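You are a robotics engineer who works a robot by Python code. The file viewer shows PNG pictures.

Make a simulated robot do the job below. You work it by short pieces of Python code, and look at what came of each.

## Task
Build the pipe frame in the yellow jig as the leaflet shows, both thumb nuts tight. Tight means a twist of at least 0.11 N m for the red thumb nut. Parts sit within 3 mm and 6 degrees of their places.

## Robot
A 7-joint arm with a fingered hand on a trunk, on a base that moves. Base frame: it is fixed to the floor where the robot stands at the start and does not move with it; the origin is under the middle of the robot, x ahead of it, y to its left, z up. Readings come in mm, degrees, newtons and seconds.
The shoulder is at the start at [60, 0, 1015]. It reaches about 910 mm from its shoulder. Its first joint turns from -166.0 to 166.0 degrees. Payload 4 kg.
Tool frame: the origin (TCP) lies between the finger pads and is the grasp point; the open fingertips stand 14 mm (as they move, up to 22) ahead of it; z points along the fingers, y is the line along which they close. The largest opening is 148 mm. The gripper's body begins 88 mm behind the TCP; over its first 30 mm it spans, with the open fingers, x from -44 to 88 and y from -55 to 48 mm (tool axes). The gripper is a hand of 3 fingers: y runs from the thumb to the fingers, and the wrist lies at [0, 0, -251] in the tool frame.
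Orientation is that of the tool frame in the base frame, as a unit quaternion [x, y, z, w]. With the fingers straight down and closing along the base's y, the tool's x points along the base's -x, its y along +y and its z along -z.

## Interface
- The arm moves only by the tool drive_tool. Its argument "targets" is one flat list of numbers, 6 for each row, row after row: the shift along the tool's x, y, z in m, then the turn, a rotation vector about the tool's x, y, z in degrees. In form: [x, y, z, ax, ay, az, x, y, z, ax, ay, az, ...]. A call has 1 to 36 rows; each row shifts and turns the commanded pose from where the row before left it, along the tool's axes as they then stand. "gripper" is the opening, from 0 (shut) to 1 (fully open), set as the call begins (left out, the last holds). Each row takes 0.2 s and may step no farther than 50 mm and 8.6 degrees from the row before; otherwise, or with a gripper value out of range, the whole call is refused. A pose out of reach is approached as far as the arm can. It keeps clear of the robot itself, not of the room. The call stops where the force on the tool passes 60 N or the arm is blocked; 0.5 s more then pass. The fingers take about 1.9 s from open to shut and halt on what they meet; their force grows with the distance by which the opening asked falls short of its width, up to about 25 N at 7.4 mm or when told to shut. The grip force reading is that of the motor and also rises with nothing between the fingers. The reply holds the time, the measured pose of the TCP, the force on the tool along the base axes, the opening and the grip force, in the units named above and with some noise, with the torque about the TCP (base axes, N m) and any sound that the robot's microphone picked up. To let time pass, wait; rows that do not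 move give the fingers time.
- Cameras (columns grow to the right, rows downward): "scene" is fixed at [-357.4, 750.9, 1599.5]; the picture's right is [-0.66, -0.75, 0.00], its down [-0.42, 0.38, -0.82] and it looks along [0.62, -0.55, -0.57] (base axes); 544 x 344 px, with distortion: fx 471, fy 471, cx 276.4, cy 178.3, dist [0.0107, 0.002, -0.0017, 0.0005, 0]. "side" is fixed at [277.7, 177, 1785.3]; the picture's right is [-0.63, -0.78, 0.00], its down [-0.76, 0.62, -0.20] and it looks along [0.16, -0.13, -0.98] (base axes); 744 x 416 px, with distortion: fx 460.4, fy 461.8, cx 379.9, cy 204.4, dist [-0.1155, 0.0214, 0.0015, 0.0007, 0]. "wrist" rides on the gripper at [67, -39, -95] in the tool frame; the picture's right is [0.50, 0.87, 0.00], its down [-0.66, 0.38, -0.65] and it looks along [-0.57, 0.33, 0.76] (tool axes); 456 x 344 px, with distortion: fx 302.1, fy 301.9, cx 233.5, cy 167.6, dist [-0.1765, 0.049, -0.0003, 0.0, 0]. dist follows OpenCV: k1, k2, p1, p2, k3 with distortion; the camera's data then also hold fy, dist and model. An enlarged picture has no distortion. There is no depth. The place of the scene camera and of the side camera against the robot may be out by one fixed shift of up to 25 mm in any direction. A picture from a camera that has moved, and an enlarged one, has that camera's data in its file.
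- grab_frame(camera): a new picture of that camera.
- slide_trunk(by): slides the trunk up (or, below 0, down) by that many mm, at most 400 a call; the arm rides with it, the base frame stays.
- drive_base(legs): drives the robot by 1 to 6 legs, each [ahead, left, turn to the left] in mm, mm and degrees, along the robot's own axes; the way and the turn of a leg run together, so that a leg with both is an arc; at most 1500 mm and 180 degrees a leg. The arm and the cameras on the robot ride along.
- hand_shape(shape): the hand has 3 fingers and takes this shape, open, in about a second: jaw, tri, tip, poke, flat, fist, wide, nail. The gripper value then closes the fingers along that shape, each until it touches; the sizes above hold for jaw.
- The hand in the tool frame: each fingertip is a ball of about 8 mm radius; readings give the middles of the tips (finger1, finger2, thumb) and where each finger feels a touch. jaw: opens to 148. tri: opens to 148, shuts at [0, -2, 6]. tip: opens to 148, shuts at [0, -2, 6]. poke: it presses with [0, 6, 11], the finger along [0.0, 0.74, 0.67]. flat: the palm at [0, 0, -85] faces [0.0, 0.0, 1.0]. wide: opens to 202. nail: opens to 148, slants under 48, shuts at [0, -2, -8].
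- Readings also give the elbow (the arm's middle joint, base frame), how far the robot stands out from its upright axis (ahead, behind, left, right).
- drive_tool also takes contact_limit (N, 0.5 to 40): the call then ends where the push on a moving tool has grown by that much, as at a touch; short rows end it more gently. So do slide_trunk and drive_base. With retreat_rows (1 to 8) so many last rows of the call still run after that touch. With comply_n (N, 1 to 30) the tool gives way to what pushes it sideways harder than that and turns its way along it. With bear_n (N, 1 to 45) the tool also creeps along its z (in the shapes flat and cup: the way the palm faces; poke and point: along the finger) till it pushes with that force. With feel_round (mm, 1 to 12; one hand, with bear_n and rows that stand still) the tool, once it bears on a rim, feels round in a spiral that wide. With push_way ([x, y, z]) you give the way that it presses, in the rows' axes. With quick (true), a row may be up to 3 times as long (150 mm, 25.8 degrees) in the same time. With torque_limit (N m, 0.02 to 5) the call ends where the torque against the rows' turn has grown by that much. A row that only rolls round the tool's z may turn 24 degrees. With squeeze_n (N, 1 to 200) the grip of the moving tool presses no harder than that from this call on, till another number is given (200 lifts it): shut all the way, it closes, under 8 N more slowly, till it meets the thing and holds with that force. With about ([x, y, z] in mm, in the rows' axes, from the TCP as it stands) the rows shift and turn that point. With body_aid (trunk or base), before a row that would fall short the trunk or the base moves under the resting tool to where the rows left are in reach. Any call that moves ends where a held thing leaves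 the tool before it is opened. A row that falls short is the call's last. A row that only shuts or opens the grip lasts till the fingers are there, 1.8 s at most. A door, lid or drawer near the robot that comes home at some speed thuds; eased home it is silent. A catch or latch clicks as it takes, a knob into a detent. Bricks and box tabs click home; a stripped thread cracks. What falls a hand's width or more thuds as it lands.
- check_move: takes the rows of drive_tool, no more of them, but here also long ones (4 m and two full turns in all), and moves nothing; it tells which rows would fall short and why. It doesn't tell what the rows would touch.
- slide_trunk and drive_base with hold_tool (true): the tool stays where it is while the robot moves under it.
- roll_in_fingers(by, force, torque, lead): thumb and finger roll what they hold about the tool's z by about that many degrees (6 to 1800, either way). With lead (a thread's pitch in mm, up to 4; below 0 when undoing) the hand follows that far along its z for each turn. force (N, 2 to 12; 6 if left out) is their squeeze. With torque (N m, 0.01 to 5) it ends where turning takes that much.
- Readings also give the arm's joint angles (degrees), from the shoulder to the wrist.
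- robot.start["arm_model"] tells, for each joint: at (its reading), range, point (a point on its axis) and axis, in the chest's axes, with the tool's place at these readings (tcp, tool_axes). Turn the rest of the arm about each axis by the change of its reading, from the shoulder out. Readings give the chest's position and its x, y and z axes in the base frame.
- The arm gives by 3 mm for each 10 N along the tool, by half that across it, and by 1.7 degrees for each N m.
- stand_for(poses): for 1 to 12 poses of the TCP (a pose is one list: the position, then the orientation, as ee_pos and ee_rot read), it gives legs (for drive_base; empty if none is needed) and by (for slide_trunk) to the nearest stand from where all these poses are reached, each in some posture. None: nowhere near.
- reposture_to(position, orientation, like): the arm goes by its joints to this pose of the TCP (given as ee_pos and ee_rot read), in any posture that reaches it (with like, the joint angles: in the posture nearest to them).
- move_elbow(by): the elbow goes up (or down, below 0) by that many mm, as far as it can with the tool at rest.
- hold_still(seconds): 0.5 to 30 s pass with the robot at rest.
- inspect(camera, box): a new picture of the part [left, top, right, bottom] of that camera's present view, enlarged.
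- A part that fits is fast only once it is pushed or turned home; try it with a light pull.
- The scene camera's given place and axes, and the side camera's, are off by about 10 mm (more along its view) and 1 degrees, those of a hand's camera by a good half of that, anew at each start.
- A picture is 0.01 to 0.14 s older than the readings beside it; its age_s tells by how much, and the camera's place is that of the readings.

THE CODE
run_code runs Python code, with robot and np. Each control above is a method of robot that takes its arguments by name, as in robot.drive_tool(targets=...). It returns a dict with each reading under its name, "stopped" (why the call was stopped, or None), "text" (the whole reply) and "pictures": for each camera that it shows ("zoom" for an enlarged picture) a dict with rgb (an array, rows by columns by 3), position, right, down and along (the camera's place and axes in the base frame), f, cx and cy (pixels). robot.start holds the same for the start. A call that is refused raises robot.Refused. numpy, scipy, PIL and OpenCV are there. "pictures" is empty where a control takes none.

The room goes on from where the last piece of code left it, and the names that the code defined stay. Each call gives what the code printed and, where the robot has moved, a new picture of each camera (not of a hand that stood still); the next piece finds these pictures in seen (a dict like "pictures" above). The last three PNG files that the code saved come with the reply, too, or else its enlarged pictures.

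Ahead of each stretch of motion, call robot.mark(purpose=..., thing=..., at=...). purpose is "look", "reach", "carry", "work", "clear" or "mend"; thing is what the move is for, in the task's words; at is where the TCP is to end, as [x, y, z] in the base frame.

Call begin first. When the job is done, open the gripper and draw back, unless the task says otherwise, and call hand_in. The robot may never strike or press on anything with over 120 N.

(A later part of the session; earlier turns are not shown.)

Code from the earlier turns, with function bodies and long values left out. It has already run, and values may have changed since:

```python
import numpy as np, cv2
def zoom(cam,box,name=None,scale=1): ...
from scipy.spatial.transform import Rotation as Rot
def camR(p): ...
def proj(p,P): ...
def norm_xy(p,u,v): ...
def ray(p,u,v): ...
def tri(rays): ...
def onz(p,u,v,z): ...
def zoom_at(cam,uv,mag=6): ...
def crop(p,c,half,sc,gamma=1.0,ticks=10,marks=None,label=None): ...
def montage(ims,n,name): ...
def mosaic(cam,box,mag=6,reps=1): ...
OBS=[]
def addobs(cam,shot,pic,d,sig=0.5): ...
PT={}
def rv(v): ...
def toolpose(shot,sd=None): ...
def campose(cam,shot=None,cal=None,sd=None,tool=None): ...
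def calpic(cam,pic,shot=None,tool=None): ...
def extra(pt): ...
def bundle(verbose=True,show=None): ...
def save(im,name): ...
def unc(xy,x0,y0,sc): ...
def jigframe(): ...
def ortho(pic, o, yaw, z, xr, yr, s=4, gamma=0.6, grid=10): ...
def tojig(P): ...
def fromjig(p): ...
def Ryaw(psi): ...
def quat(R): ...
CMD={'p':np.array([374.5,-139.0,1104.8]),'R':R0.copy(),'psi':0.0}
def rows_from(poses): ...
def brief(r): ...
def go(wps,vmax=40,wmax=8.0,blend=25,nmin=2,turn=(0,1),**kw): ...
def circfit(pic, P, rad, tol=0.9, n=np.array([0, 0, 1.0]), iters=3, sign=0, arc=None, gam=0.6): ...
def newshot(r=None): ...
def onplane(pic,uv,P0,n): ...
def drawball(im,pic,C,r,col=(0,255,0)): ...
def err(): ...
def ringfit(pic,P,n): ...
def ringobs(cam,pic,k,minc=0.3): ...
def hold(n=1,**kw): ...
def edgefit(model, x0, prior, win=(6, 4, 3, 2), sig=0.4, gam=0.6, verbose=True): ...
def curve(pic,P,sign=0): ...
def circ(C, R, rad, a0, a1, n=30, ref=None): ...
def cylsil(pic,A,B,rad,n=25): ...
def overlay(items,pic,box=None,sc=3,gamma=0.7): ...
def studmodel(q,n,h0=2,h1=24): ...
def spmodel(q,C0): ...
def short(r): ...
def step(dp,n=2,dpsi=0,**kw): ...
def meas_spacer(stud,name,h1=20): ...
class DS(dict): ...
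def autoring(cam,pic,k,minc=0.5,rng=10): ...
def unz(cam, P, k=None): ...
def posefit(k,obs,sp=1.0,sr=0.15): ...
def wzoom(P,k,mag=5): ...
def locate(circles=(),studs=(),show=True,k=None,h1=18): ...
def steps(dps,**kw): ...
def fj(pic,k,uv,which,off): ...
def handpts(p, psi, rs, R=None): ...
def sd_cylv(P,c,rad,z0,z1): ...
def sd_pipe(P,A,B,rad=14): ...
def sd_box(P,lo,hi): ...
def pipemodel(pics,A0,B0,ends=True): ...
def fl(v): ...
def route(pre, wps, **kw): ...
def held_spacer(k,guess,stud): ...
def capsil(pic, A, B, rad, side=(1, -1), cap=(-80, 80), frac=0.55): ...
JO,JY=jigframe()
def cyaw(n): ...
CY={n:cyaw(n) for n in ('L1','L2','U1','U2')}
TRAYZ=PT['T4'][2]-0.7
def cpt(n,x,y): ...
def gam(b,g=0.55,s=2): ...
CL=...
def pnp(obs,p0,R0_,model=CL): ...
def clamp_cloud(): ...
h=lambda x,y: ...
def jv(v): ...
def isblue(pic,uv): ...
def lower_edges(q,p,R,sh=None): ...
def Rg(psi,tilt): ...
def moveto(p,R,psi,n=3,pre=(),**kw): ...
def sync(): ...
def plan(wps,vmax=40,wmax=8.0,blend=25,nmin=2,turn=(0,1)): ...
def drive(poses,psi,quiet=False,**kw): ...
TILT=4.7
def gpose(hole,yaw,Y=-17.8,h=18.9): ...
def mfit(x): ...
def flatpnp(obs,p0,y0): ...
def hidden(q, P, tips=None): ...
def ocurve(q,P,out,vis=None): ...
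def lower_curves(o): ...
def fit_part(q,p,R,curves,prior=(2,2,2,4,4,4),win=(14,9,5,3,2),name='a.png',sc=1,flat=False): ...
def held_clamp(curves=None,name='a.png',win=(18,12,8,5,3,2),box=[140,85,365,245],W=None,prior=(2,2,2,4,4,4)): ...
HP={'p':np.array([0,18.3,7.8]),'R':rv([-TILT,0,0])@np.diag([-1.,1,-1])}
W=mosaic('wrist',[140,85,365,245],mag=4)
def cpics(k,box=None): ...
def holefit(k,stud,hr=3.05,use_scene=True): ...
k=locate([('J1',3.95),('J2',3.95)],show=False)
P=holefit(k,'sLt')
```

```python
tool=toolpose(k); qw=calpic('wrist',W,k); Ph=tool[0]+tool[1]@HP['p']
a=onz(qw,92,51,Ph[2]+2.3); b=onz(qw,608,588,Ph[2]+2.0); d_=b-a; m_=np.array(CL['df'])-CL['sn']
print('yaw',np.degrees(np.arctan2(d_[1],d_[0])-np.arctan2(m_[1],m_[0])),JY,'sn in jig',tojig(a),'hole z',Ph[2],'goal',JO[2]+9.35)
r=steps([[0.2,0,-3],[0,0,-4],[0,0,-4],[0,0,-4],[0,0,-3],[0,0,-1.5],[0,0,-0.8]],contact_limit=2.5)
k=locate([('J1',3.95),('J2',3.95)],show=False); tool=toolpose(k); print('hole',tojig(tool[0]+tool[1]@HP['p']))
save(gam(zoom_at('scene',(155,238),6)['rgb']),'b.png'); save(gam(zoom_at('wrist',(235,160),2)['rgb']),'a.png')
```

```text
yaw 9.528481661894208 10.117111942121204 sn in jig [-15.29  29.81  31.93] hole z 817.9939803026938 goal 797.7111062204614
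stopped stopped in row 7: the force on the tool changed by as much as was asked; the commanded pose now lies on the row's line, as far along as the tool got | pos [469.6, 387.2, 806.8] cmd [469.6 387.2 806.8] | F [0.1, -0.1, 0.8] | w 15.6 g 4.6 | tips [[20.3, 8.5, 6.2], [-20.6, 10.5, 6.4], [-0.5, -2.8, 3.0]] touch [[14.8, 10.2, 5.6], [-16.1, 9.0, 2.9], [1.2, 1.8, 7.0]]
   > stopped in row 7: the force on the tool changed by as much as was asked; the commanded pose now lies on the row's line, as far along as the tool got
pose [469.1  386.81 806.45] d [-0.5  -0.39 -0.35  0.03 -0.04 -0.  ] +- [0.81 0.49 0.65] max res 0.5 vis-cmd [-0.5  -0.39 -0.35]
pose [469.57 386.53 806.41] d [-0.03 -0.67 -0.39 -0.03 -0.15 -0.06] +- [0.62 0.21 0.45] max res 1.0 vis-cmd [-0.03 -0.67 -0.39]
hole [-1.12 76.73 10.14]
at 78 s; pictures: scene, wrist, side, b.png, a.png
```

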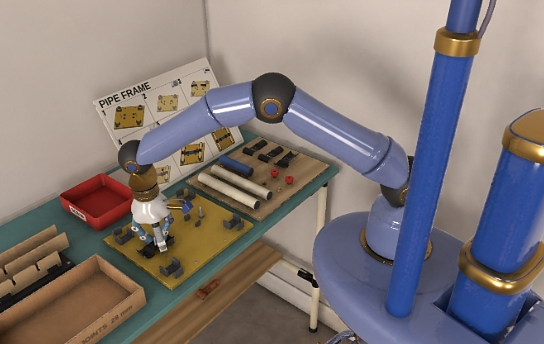

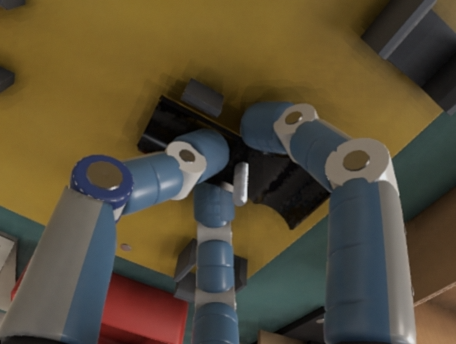

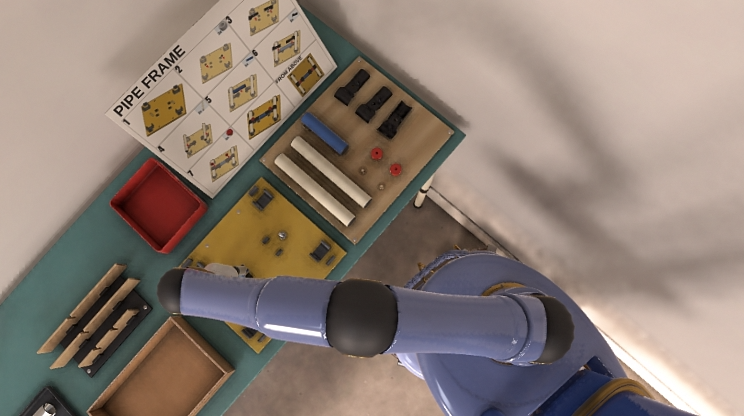

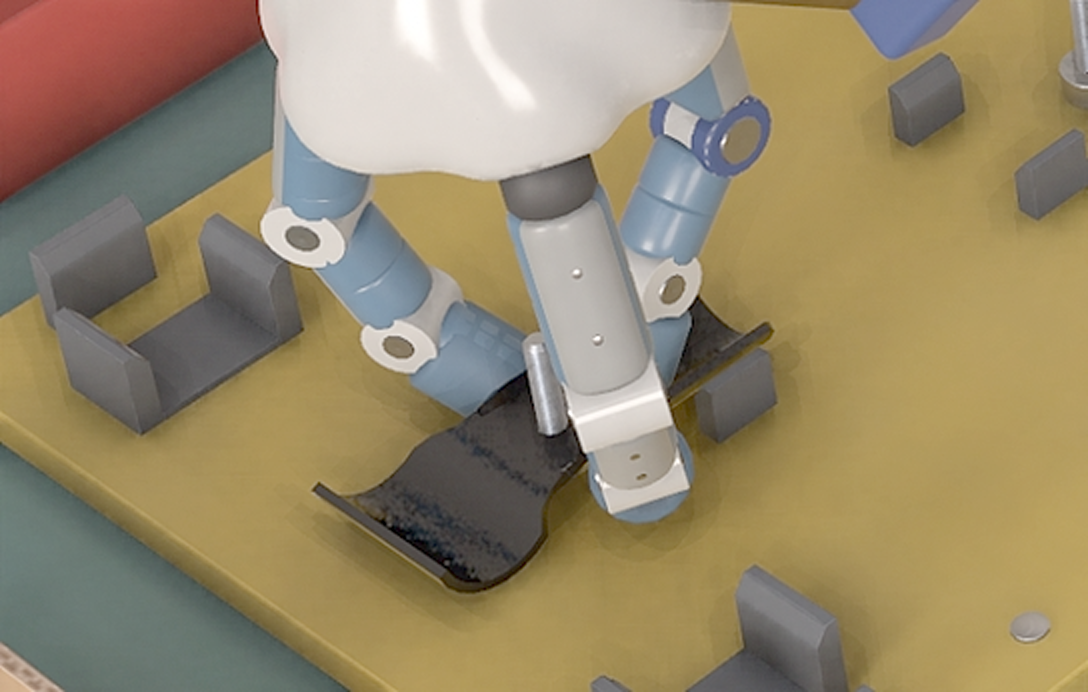

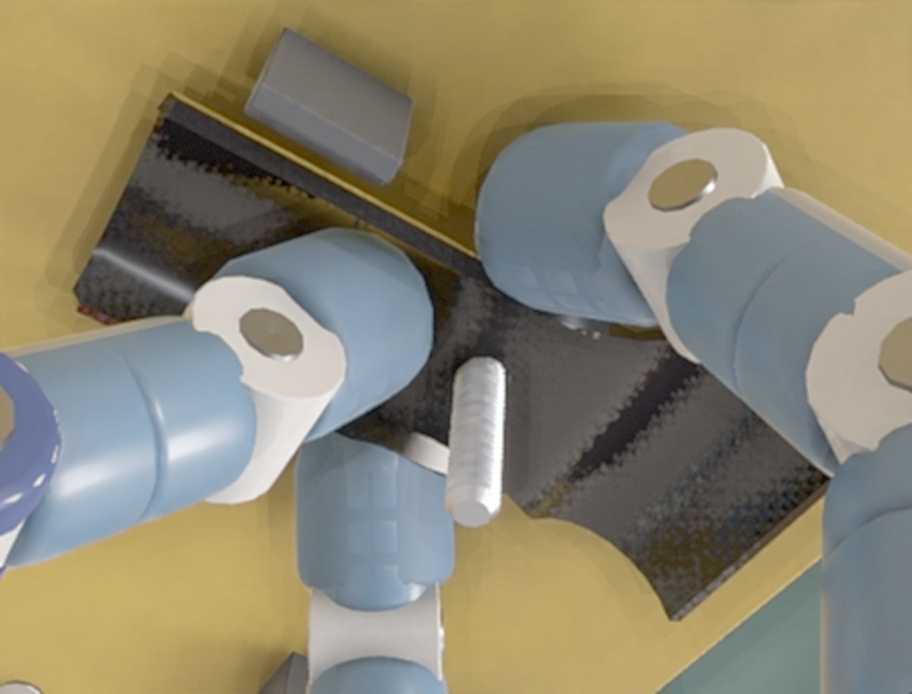

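```python
robot.mark(purpose='clear',thing='first lower clamp half',at=fl(CMD['p']+[0,0,50]))
r=steps([[0,0,0],[0,0,0.7],[0,0,1.3]],gripper=50/148)
L2p=np.r_[PT['L2'][:2],TRAYZ+9.35]; L2y=CY['L2']
T=gpose(L2p,L2y); robot.mark(purpose='reach',thing='second lower clamp half',at=fl(T))
p0=CMD['p'].copy()
r=route([[0,0,6]],[np.r_[p0[:2],868],np.r_[T[:2],868],(T+[0,0,16],L2y,TILT)],vmax=44,blend=30,turn=(0.1,0.9))
k=locate([('T2',3.95),('U2',2.95),('L2',3.05),('nutB',2.88)])
tp,tR=toolpose(k); print('target-tool',T-tp,'rot err',np.degrees(Rot.from_matrix(tR@Rg(L2y,TILT).T).as_rotvec()))
save(gam(zoom_at('scene',(160,238),6)['rgb']),'b.png'); save(gam(zoom_at('side',(238,283),6)['rgb']),'a.png')
```

```text
stopped None | pos [471.3, 386.5, 807.3] cmd [469.6 387.2 808.8] | F [-0.7, 0.9, -0.4] | w 52.8 g 0.1 | tips [[33.9, 19.3, 5.8], [-29.3, 16.5, 6.2], [0.0, -33.5, 6.4]] touch None
17 rows
stopped None | pos [551.3, -123.2, 819.8] cmd [ 550.79 -121.52  821.04] | F [-0.4, -0.4, -0.1] | w 50.2 g 0.1 | tips [[28.2, 17.2, 6.0], [-29.3, 16.5, 6.2], [0.0, -33.5, 6.4]] touch None
joints [8.0, 37.6, -5.4, 94.7, -1.1, 45.9, -116.3]
pose [ 552.14 -122.23  819.73] d [ 0.84  0.97 -0.07 -0.05  0.05 -0.02] +- [0.79 0.77 0.58] max res 1.0 vis-cmd [ 1.35 -0.7  -1.31]
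pose [ 551.78 -121.63  820.25] d [ 0.48  1.57  0.45 -0.06 -0.06  0.04] +- [0.15 0.12 0.26] max res 1.6 vis-cmd [ 0.99 -0.11 -0.79]
target-tool [ -0.99   0.11 -15.21] rot err [0.11 0.11 0.11]
at 86 s; pictures: scene, wrist, side, loc.png, b.png, a.png
```

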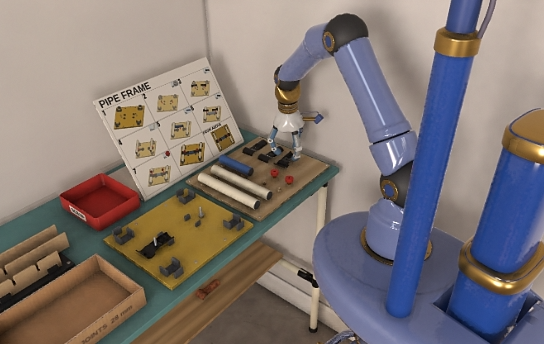

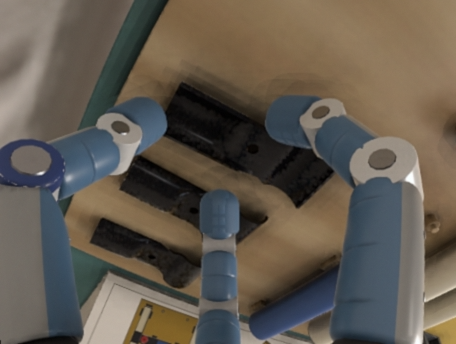

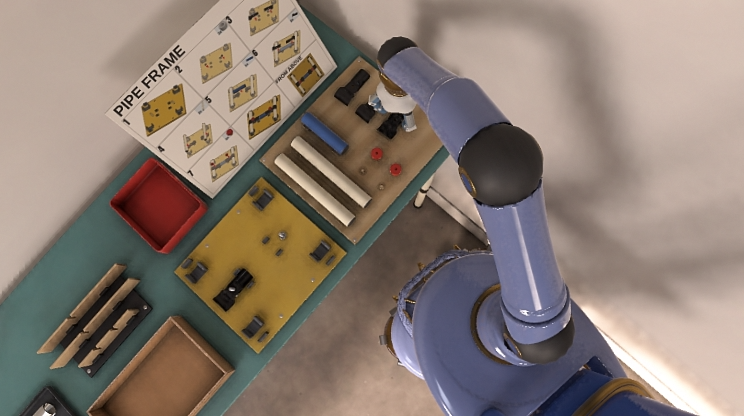

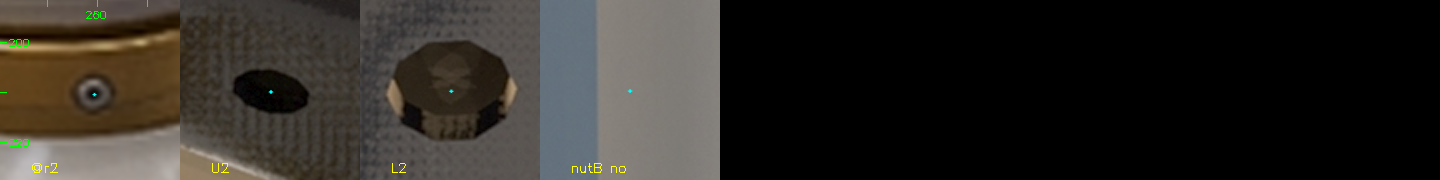

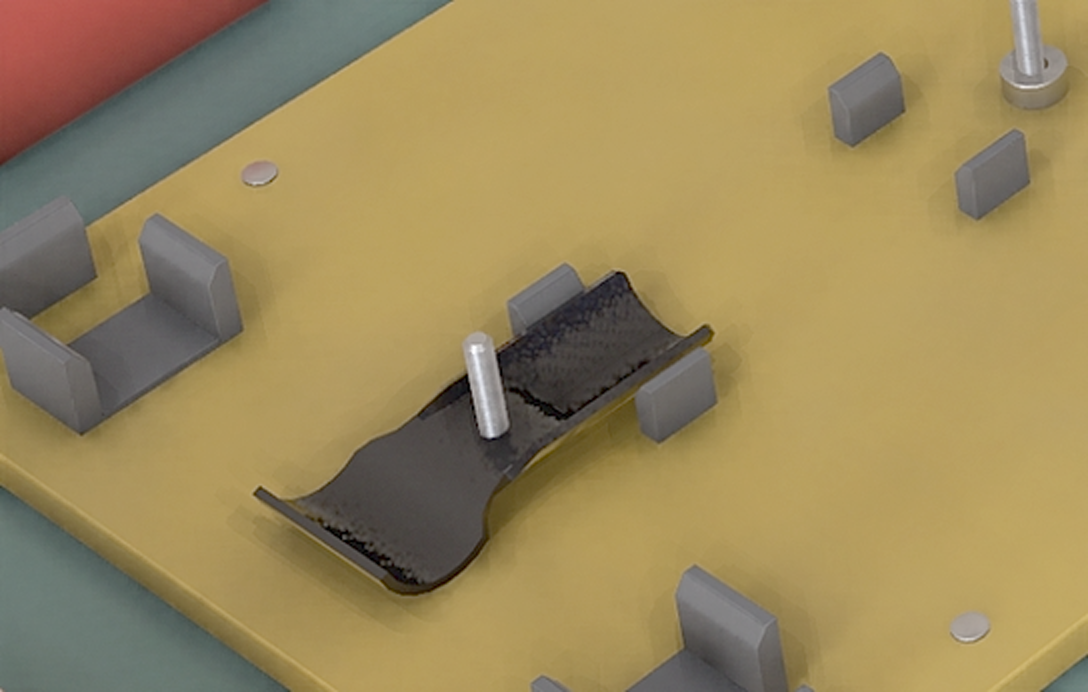

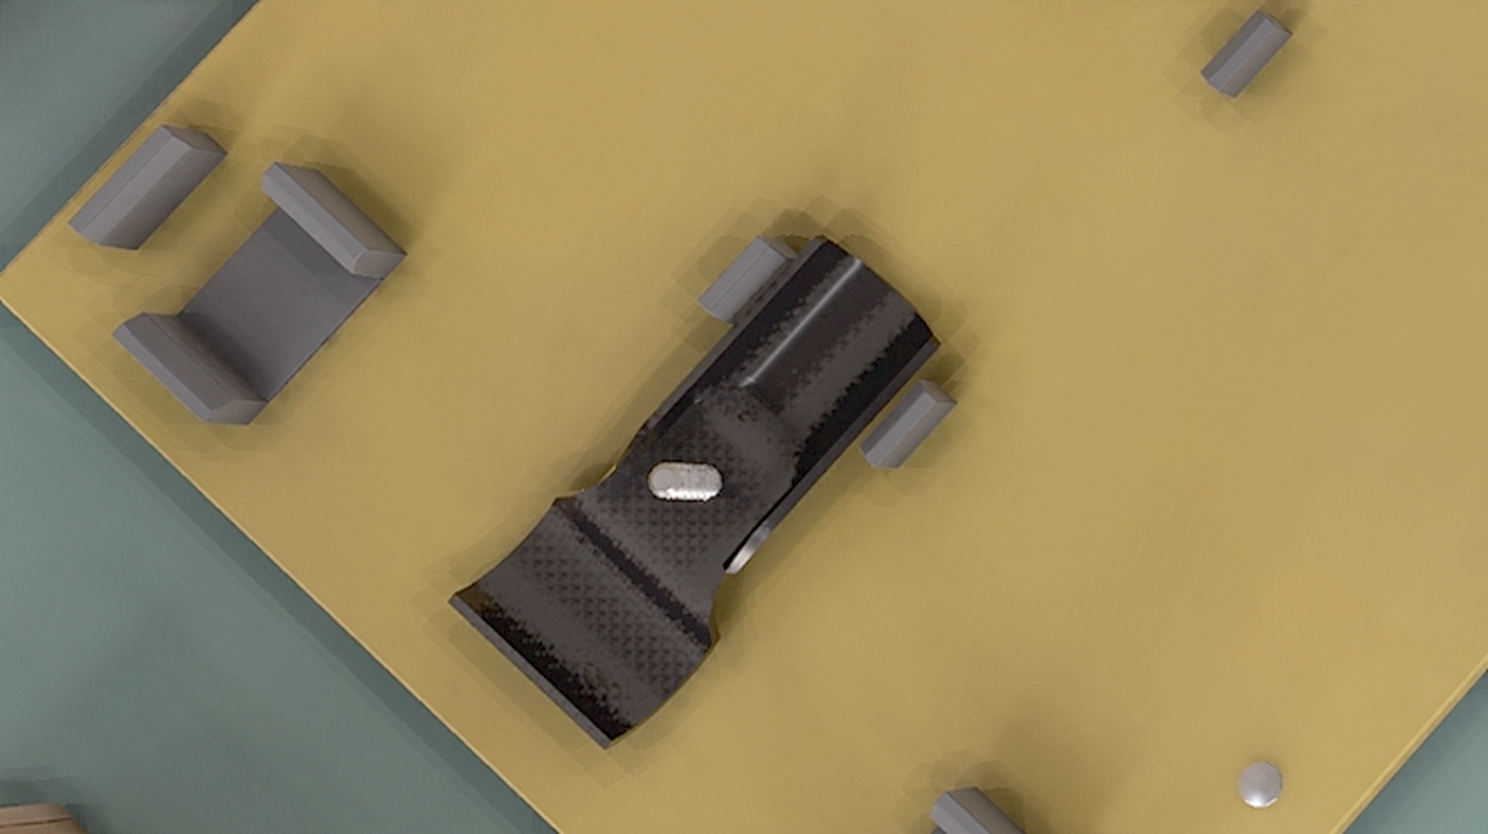

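```python
a=calpic('scene',zoom_at('scene',(160,238),6)); b=calpic('side',zoom_at('side',(238,283),6))
for n,u,v in (('df',(254,493),(449,601)),('sn',(714,332),(940,343))): P,e_=tri([ray(a,*h(*u)),ray(b,*h(*v))]); print(n,tojig(P),e_)
r=steps([[-0.4,0,-3],[-0.3,0,-5],[0,0,-4],[0,0,-2.2],[0,0,-1]],contact_limit=2.5)
k=locate([('U2',2.95),('L2',3.05)],show=False); tp,tR=toolpose(k); print('target-tool',T-tp)
```

```text
df [ 19.51 120.66  11.4 ] [0.016262909779719097, 0.016262909779667805]
sn [-15.    29.77  10.06] [0.03001582281258904, 0.030015822812383283]
stopped None | pos [551.4, -122.9, 804.1] cmd [ 550.09 -121.52  805.84] | F [0.8, -0.3, -1.1] | w 50.2 g 0.0 | tips [[28.2, 17.2, 6.0], [-29.3, 16.5, 6.2], [0.0, -33.5, 6.4]] touch None
pose [ 552.5  -122.43  804.92] d [ 1.1   0.47  0.82 -0.02  0.07 -0.02] +- [0.81 0.75 0.6 ] max res 1.1 vis-cmd [ 2.41 -0.91 -0.93]
pose [ 552.01 -121.71  805.49] d [ 0.61  1.19  1.39 -0.02 -0.02  0.07] +- [0.16 0.14 0.26] max res 1.4 vis-cmd [ 1.92 -0.19 -0.36]
target-tool [-1.22  0.19 -0.44]
at 87 s; pictures: scene, wrist, side, 467_zoom.png, 468_zoom.png, 469_zoom.png
```

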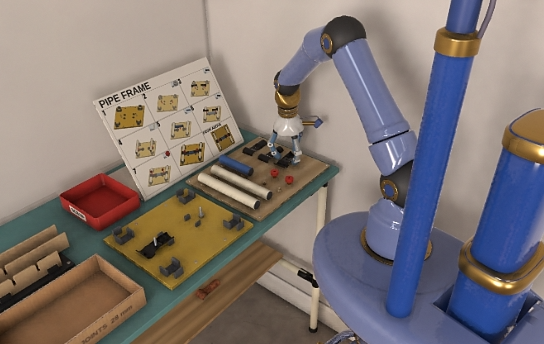

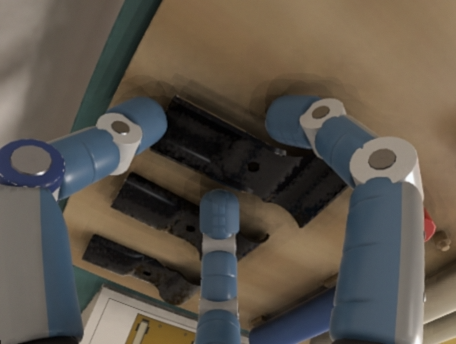

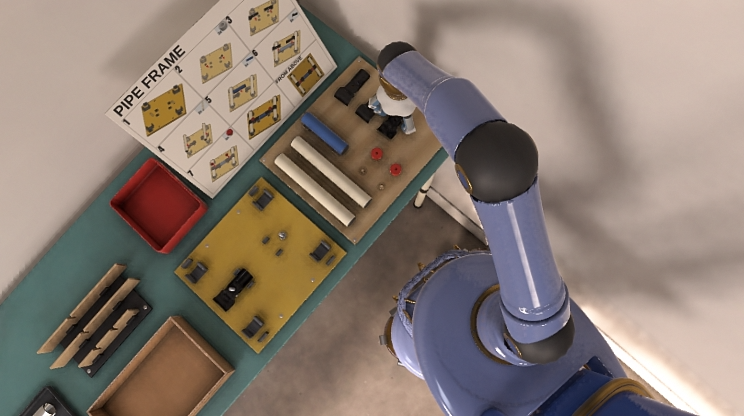

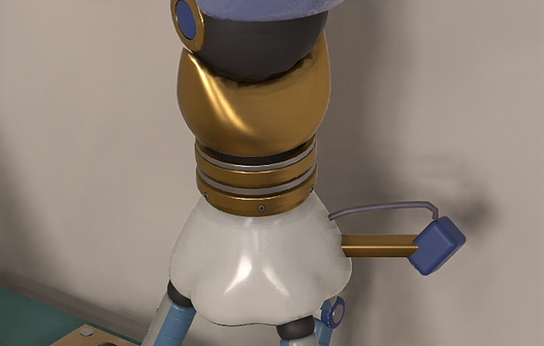

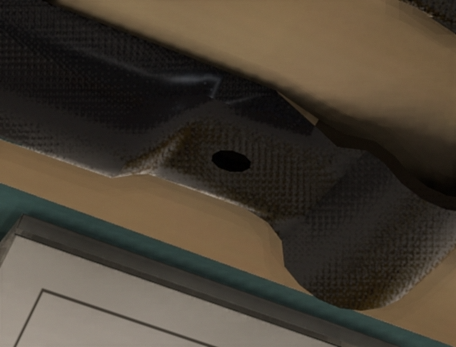

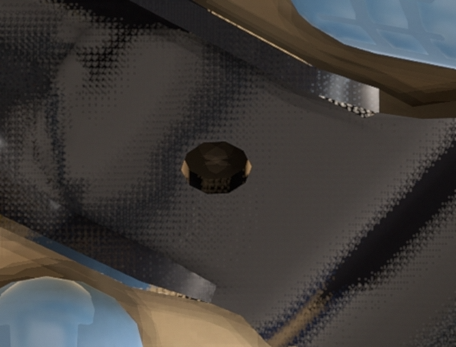

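```python
r=hold(1,gripper=0,squeeze_n=5,quiet=True); short(r)
robot.mark(purpose='carry',thing='second lower clamp half onto the right stud',at=fl(fromjig([0,-75.8+14,18])))
r=steps([[0,0,0],[0,0,0],[0,0,2],[0,0,3],[0,0,3]])
k=locate([('U2',2.95),('T1',3.95)],show=False); tool=toolpose(k)
W=mosaic('wrist',[140,85,365,245],mag=4); Hs=zoom_at('scene',unz('scene',tool[0]),6)
save(gam(W['rgb'],s=1),'a.png'); save(gam(Hs['rgb']),'b.png')
```

```text
stopped None | pos [552.7, -121.7, 805.3] cmd [ 550.09 -121.52  805.84] | F [-0.07, -0.22, 0.05] | w 16.0 g 4.2 | tips [[23.2, 12.9, 5.9], [-22.9, 13.1, 6.3], [-0.4, -6.8, 6.1]] touch [[15.7, 12.8, 5.0], None, [6.1, -8.9, 14.4]]
stopped None | pos [554.5, -122.9, 812.0] cmd [ 550.09 -121.52  813.84] | F [-0.4, -0.4, -1.3] | w 16.0 g 4.7 | tips [[20.8, 8.7, 5.2], [-20.9, 9.6, 5.2], [-0.2, -2.2, 3.7]] touch [[15.1, 9.3, 3.4], [-16.1, 9.3, 2.8], [2.6, 1.0, 9.4]]
pose [ 554.47 -122.89  811.95] d [-0.03  0.01 -0.05 -0.   -0.    0.  ] +- [0.72 0.69 0.54] max res 0.0 vis-cmd [ 4.38 -1.37 -1.89]
pose [ 554.08 -121.94  812.65] d [-0.42  0.96  0.65  0.04 -0.15  0.06] +- [0.46 0.25 0.36] max res 1.0 vis-cmd [ 3.99 -0.41 -1.2 ]
at 90 s; pictures: scene, wrist, side, a.png, b.png
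```

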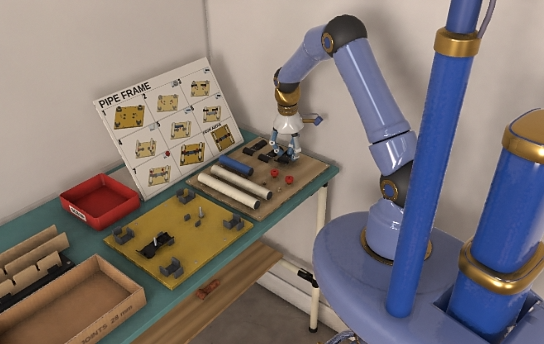

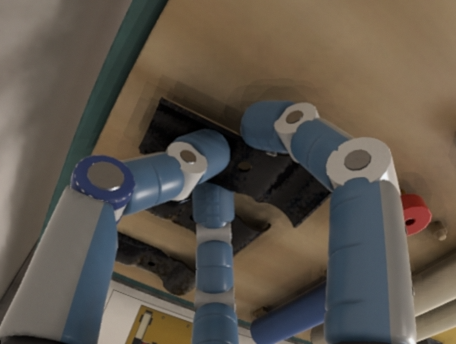

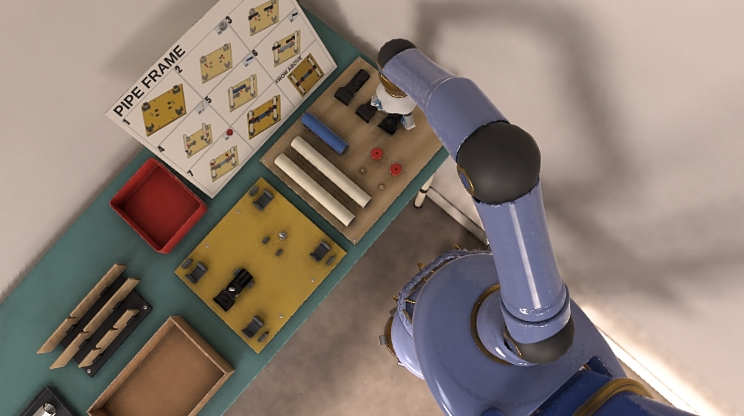

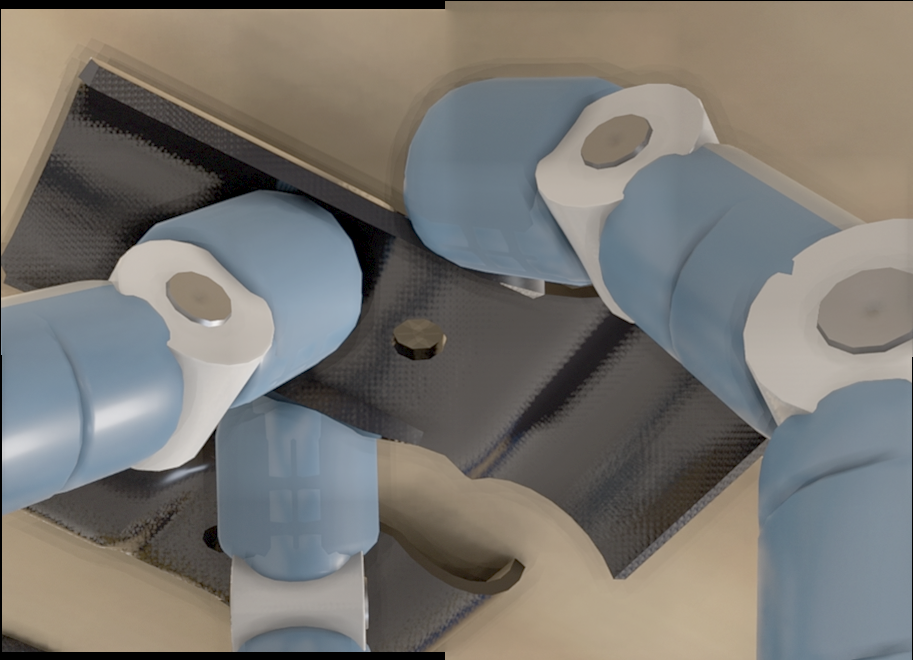

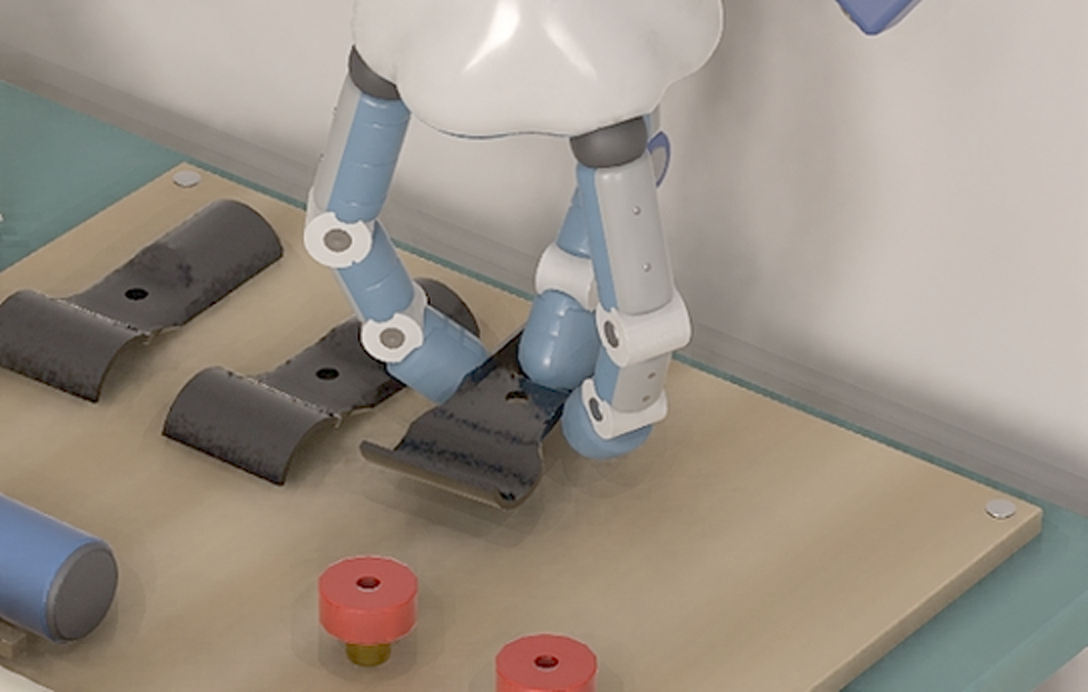

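```python
import re,ast
def chk(d):
    t=robot.check_move(targets=[d[0]/1000,d[1]/1000,d[2]/1000,0,0,0])['text']
    m=re.search(r'fingertips at the last pose[^\[]*(\[\[.*\]\])',t); return (np.array(ast.literal_eval(m.group(1))) if m else None),t
for d_ in ([0,0,0],[300,0,-100],[0,900,0]): print(chk(d_)[1])
```

```text
every row is in reach
fingertips at the last pose, as now bent (base frame): [[530.0, -119.0, 808.0], [571.0, -108.0, 808.0], [553.0, -124.0, 811.0]]
every row is in reach
fingertips at the last pose, as now bent (base frame): [[238.0, -188.0, 908.0], [279.0, -177.0, 908.0], [261.0, -193.0, 911.0]]
would fall short: row 1 (row 1: the arm is stretched; short by 178.0 mm and 0.0 degrees; no clear posture reaches the last pose from here; it does with the base 212.0 mm ahead and 212.0 to the left; with body_aid the robot looks for a place from which the rows are in reach)
fingertips at the last pose, as now bent (base frame): [[301.0, 748.0, 734.0], [342.0, 759.0, 733.0], [324.0, 743.0, 736.0]]
at 90 s; pictures: scene, wrist, side
```

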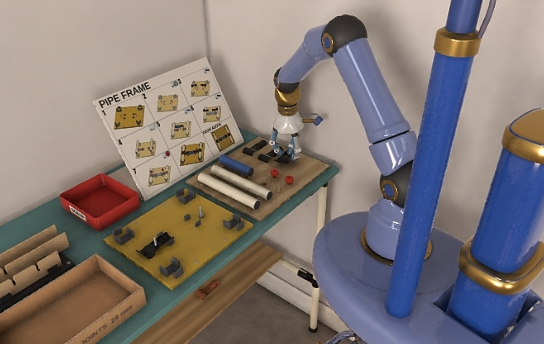

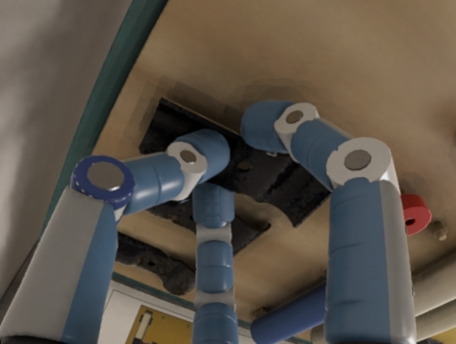

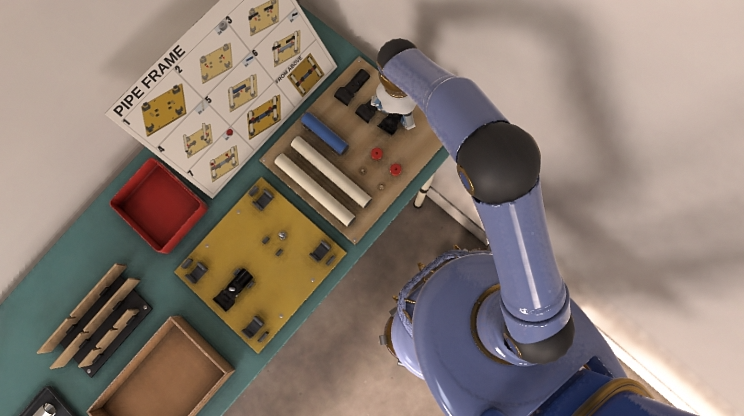

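```python
def resync(verbose=True):
    A=[];B=[]
    for d_ in ([500.3,0,-200.2],[-500.6,0.4,-200.7],[0.2,500.5,0.4],[0.7,-500.1,0.1],[0.4,0.7,-600.5]):
        P,t=chk(d_)
        if P is None: continue
        A+=list(np.array(last['fingertips'])+d_); B+=list(P)
    A=np.array(A);B=np.array(B); R=Rot.align_vectors(B-B.mean(0),A-A.mean(0))[0].as_matrix(); p=B.mean(0)-R@A.mean(0)
    if verbose: print('resync',p-CMD['p'],np.degrees(Rot.from_matrix(R@CMD['R'].T).as_rotvec()),'rms',np.std(A@R.T+p-B).round(2))
    x=R[:,0]; psi=np.degrees(np.arctan2(-x[1],-x[0])); CMD.update(p=p,R=R,psi=psi+360*round((CMD['psi']-psi)/360))
resync()
qw=calpic('wrist',W,k); qs=calpic('scene',Hs)
Ph,e_=tri([ray(qw,419,339),ray(qs,*h(517,397))]); Pd,e2=tri([ray(qw,626,578),ray(qs,*h(359,446))]); print(Ph,e_,Pd,e2)
a=onz(qw,92,59,Ph[2]+2.3-(Pd[2]-Ph[2]-2.5)); d_=Pd-a; m_=np.array(CL['df'])-CL['sn']
cy=np.degrees(np.arctan2(d_[1],d_[0])-np.arctan2(m_[1],m_[0])); x_=tool[1][:,0]; ty=np.degrees(np.arctan2(-x_[1],-x_[0])); print('clamp yaw',cy,'tool yaw',ty)
HP['p']=tool[1].T@(Ph-tool[0]); HP['R']=tool[1].T@rv([0,0,cy]); print(HP['p'])
psi=JY-180-(cy-ty); R1=Rg(psi,TILT)
T=PT['sRt']+[0,0,2.3+4.5]-R1@HP['p']
p0=CMD['p'].copy()
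r=route([[0,0,6]],[np.r_[p0[:2],872],np.r_[T[:2],872],(T,psi,TILT)],vmax=36,blend=32,turn=(0.07,0.9),wmax=8.0)
k=locate([('J1',3.95),('J2',3.95),('J3',3.95),('J4',3.95),('T4',3.95),('T3',3.95)])
P=holefit(k,'sRt')
save(gam(zoom_at('scene',unz('scene',P),6)['rgb']),'b.png')
```

```text
resync [ 2.37 -0.55  0.01] [-0.06  0.09  0.12] rms 0.43
[ 550.24 -108.49  804.65] [0.0011747170396719595, 0.001174717039628264] [557.12 -60.22 806.67] [0.004775575196811018, 0.004775575196744365]
clamp yaw 15.717436584298648 tool yaw 14.778349767110896
[ 0.31 14.57  6.88]
29 rows
stopped None | pos [494.5, 265.0, 835.1] cmd [493.02 263.69 835.11] | F [-0.3, -0.6, -0.8] | w 15.9 g 4.7 | tips [[20.8, 8.7, 5.2], [-20.9, 9.6, 5.2], [-0.2, -2.2, 3.7]] touch [[14.4, 9.3, 3.4], [-14.9, 9.3, 2.9], [2.7, 1.0, 9.3]]
joints [-54.4, 41.5, -36.0, 93.7, 34.4, 54.6, 85.5]
pose [493.2  264.21 834.44] d [-1.3  -0.79 -0.66  0.1  -0.08 -0.05] +- [0.94 0.63 0.67] max res 2.4 vis-cmd [ 0.18  0.52 -0.67]
pose [492.74 263.98 834.96] d [-1.76 -1.02 -0.14 -0.1  -0.08  0.07] +- [0.15 0.19 0.28] max res 2.5 vis-cmd [-0.28  0.29 -0.15]
fit [-1.02 -0.83 -1.08  3.22] +- [0.06 0.05 0.1  0.01] med 0.3699425305988845
hole [494.3  249.42 825.86] in tool [-0.84 15.3   7.9 ] stud tip - hole [ 1.25  0.55 -5.6 ]
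at 96 s; pictures: scene, wrist, side, loc.png, a.png, b.png
```

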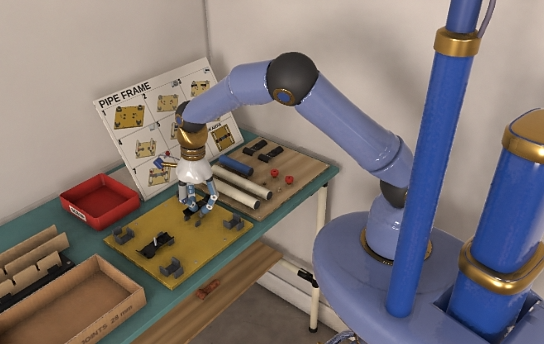

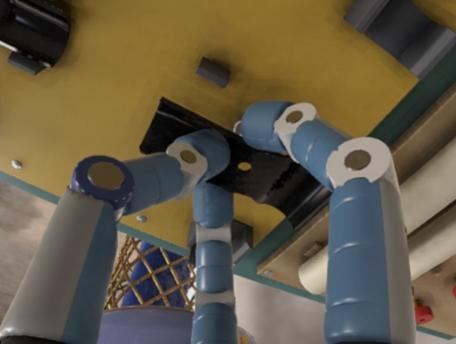

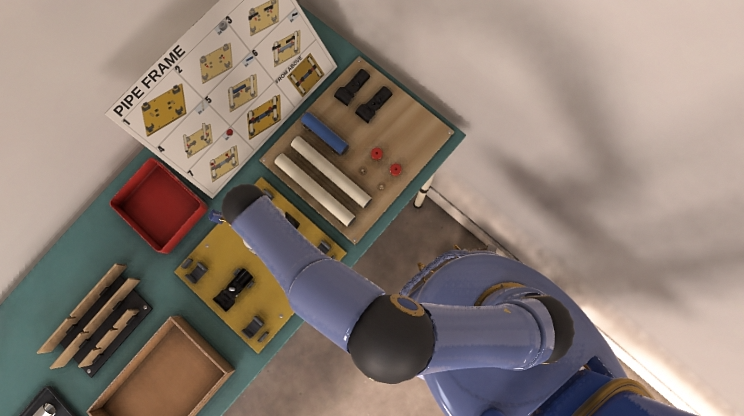

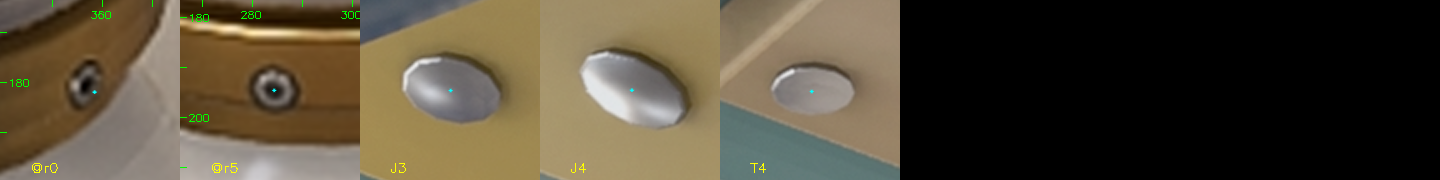

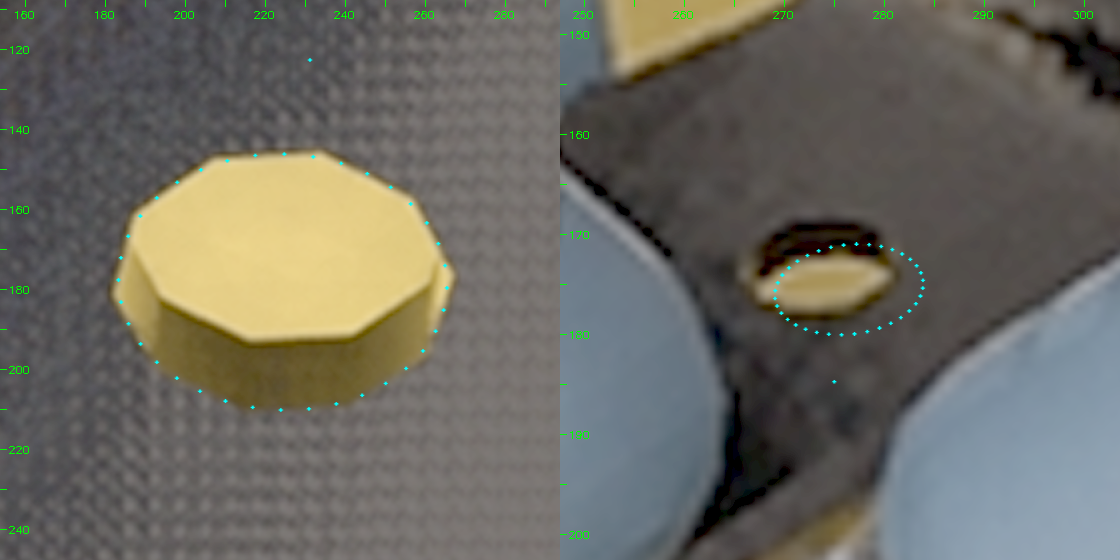

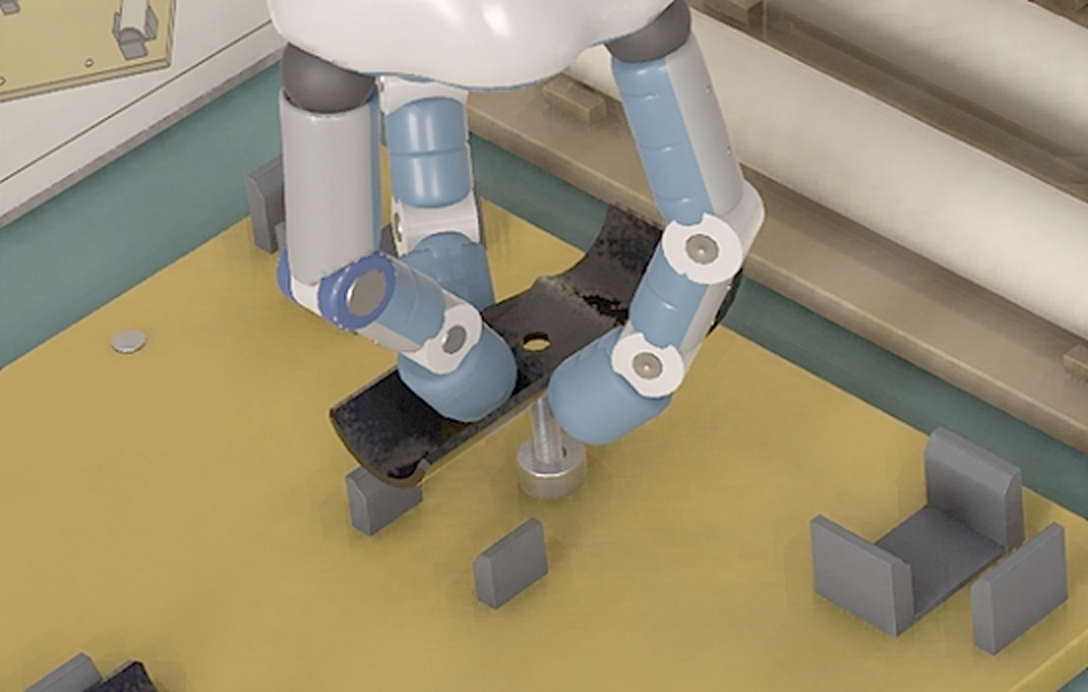

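```python
OBS[:]=[o for o in OBS if not(o[1]==k and o[2]=='@r0')]
posefit(k,[o for o in OBS if o[1]==k and o[2] in PT])
tool,Ph,qz,qs=cpics(k)
P,e_=tri([ray(qz,224.3,178),ray(qs,273.5,173.4)]); print(P,e_,tool[1].T@(P-tool[0]),PT['sRt']-P)
HP['p']=tool[1].T@(P-tool[0]); P=holefit(k,'sRt')
_ar=autoring
def autoring(cam,pic,k,minc=0.62,rng=10): return _ar(cam,pic,k,minc,rng)
```

```text
pose [492.98 264.01 834.91] d [-1.52 -0.99 -0.19 -0.11  0.01  0.07] +- [0.15 0.19 0.27] max res 1.5 vis-cmd [-0.04  0.32 -0.2 ]
[495.25 250.1  826.87] [0.09249607952413441, 0.09249607952425357] [-0.   14.69  6.89] [ 0.3  -0.14 -6.61]
fit [-0.8  -0.73 -1.2   3.23] +- [0.07 0.06 0.11 0.01] med 0.3527691182926999
hole [494.45 249.37 825.67] in tool [-0.91 15.37  8.03] stud tip - hole [ 1.1   0.59 -5.41]
at 96 s; pictures: a.png
```

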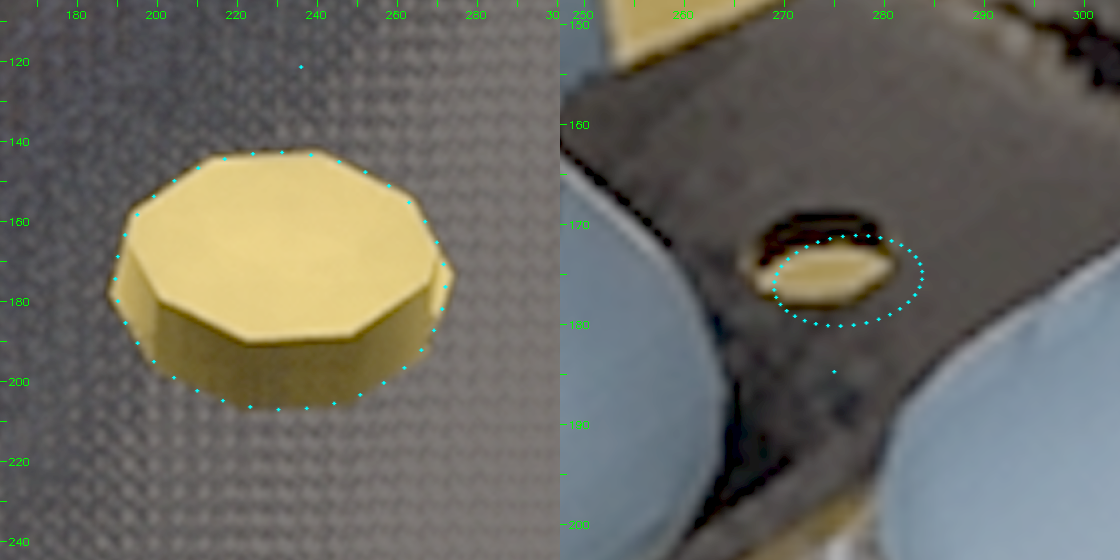

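```python
r=steps([[0.15,-0.1,-1.5],[0.15,0,-1.5],[0,0,-1.5],[0,0,-1.5],[0,0,-1.5],[0,0,-1.5]],contact_limit=2)
k=locate([('J3',3.95),('J4',3.95),('T4',3.95)],show=False); tool,Ph,qz,qs=cpics(k); print(PT['sRt']-Ph)
save(gam(qz['rgb']),'a.png'); save(gam(qs['rgb']),'b.png')
```

```text
stopped None | pos [493.7, 262.6, 825.4] cmd [493.32 263.59 826.11] | F [0.6, 1.6, -0.8] | w 15.9 g 5.1 | tips [[19.8, 9.3, 4.4], [-20.9, 9.6, 5.2], [-0.2, -2.2, 3.7]] touch [[15.0, 9.7, 2.2], [-16.3, 9.2, 2.7], [2.2, 1.0, 8.1]]
pose [493.92 263.15 825.29] d [ 0.22  0.55 -0.11 -0.03  0.01 -0.  ] +- [0.79 0.57 0.6 ] max res 0.6 vis-cmd [ 0.6  -0.44 -0.82]
pose [494.25 263.17 825.22] d [ 0.55  0.57 -0.18 -0.   -0.04 -0.04] +- [0.15 0.18 0.27] max res 0.6 vis-cmd [ 0.93 -0.42 -0.89]
[-0.99  0.67  3.12]
at 98 s; pictures: scene, wrist, side, a.png, b.png
```

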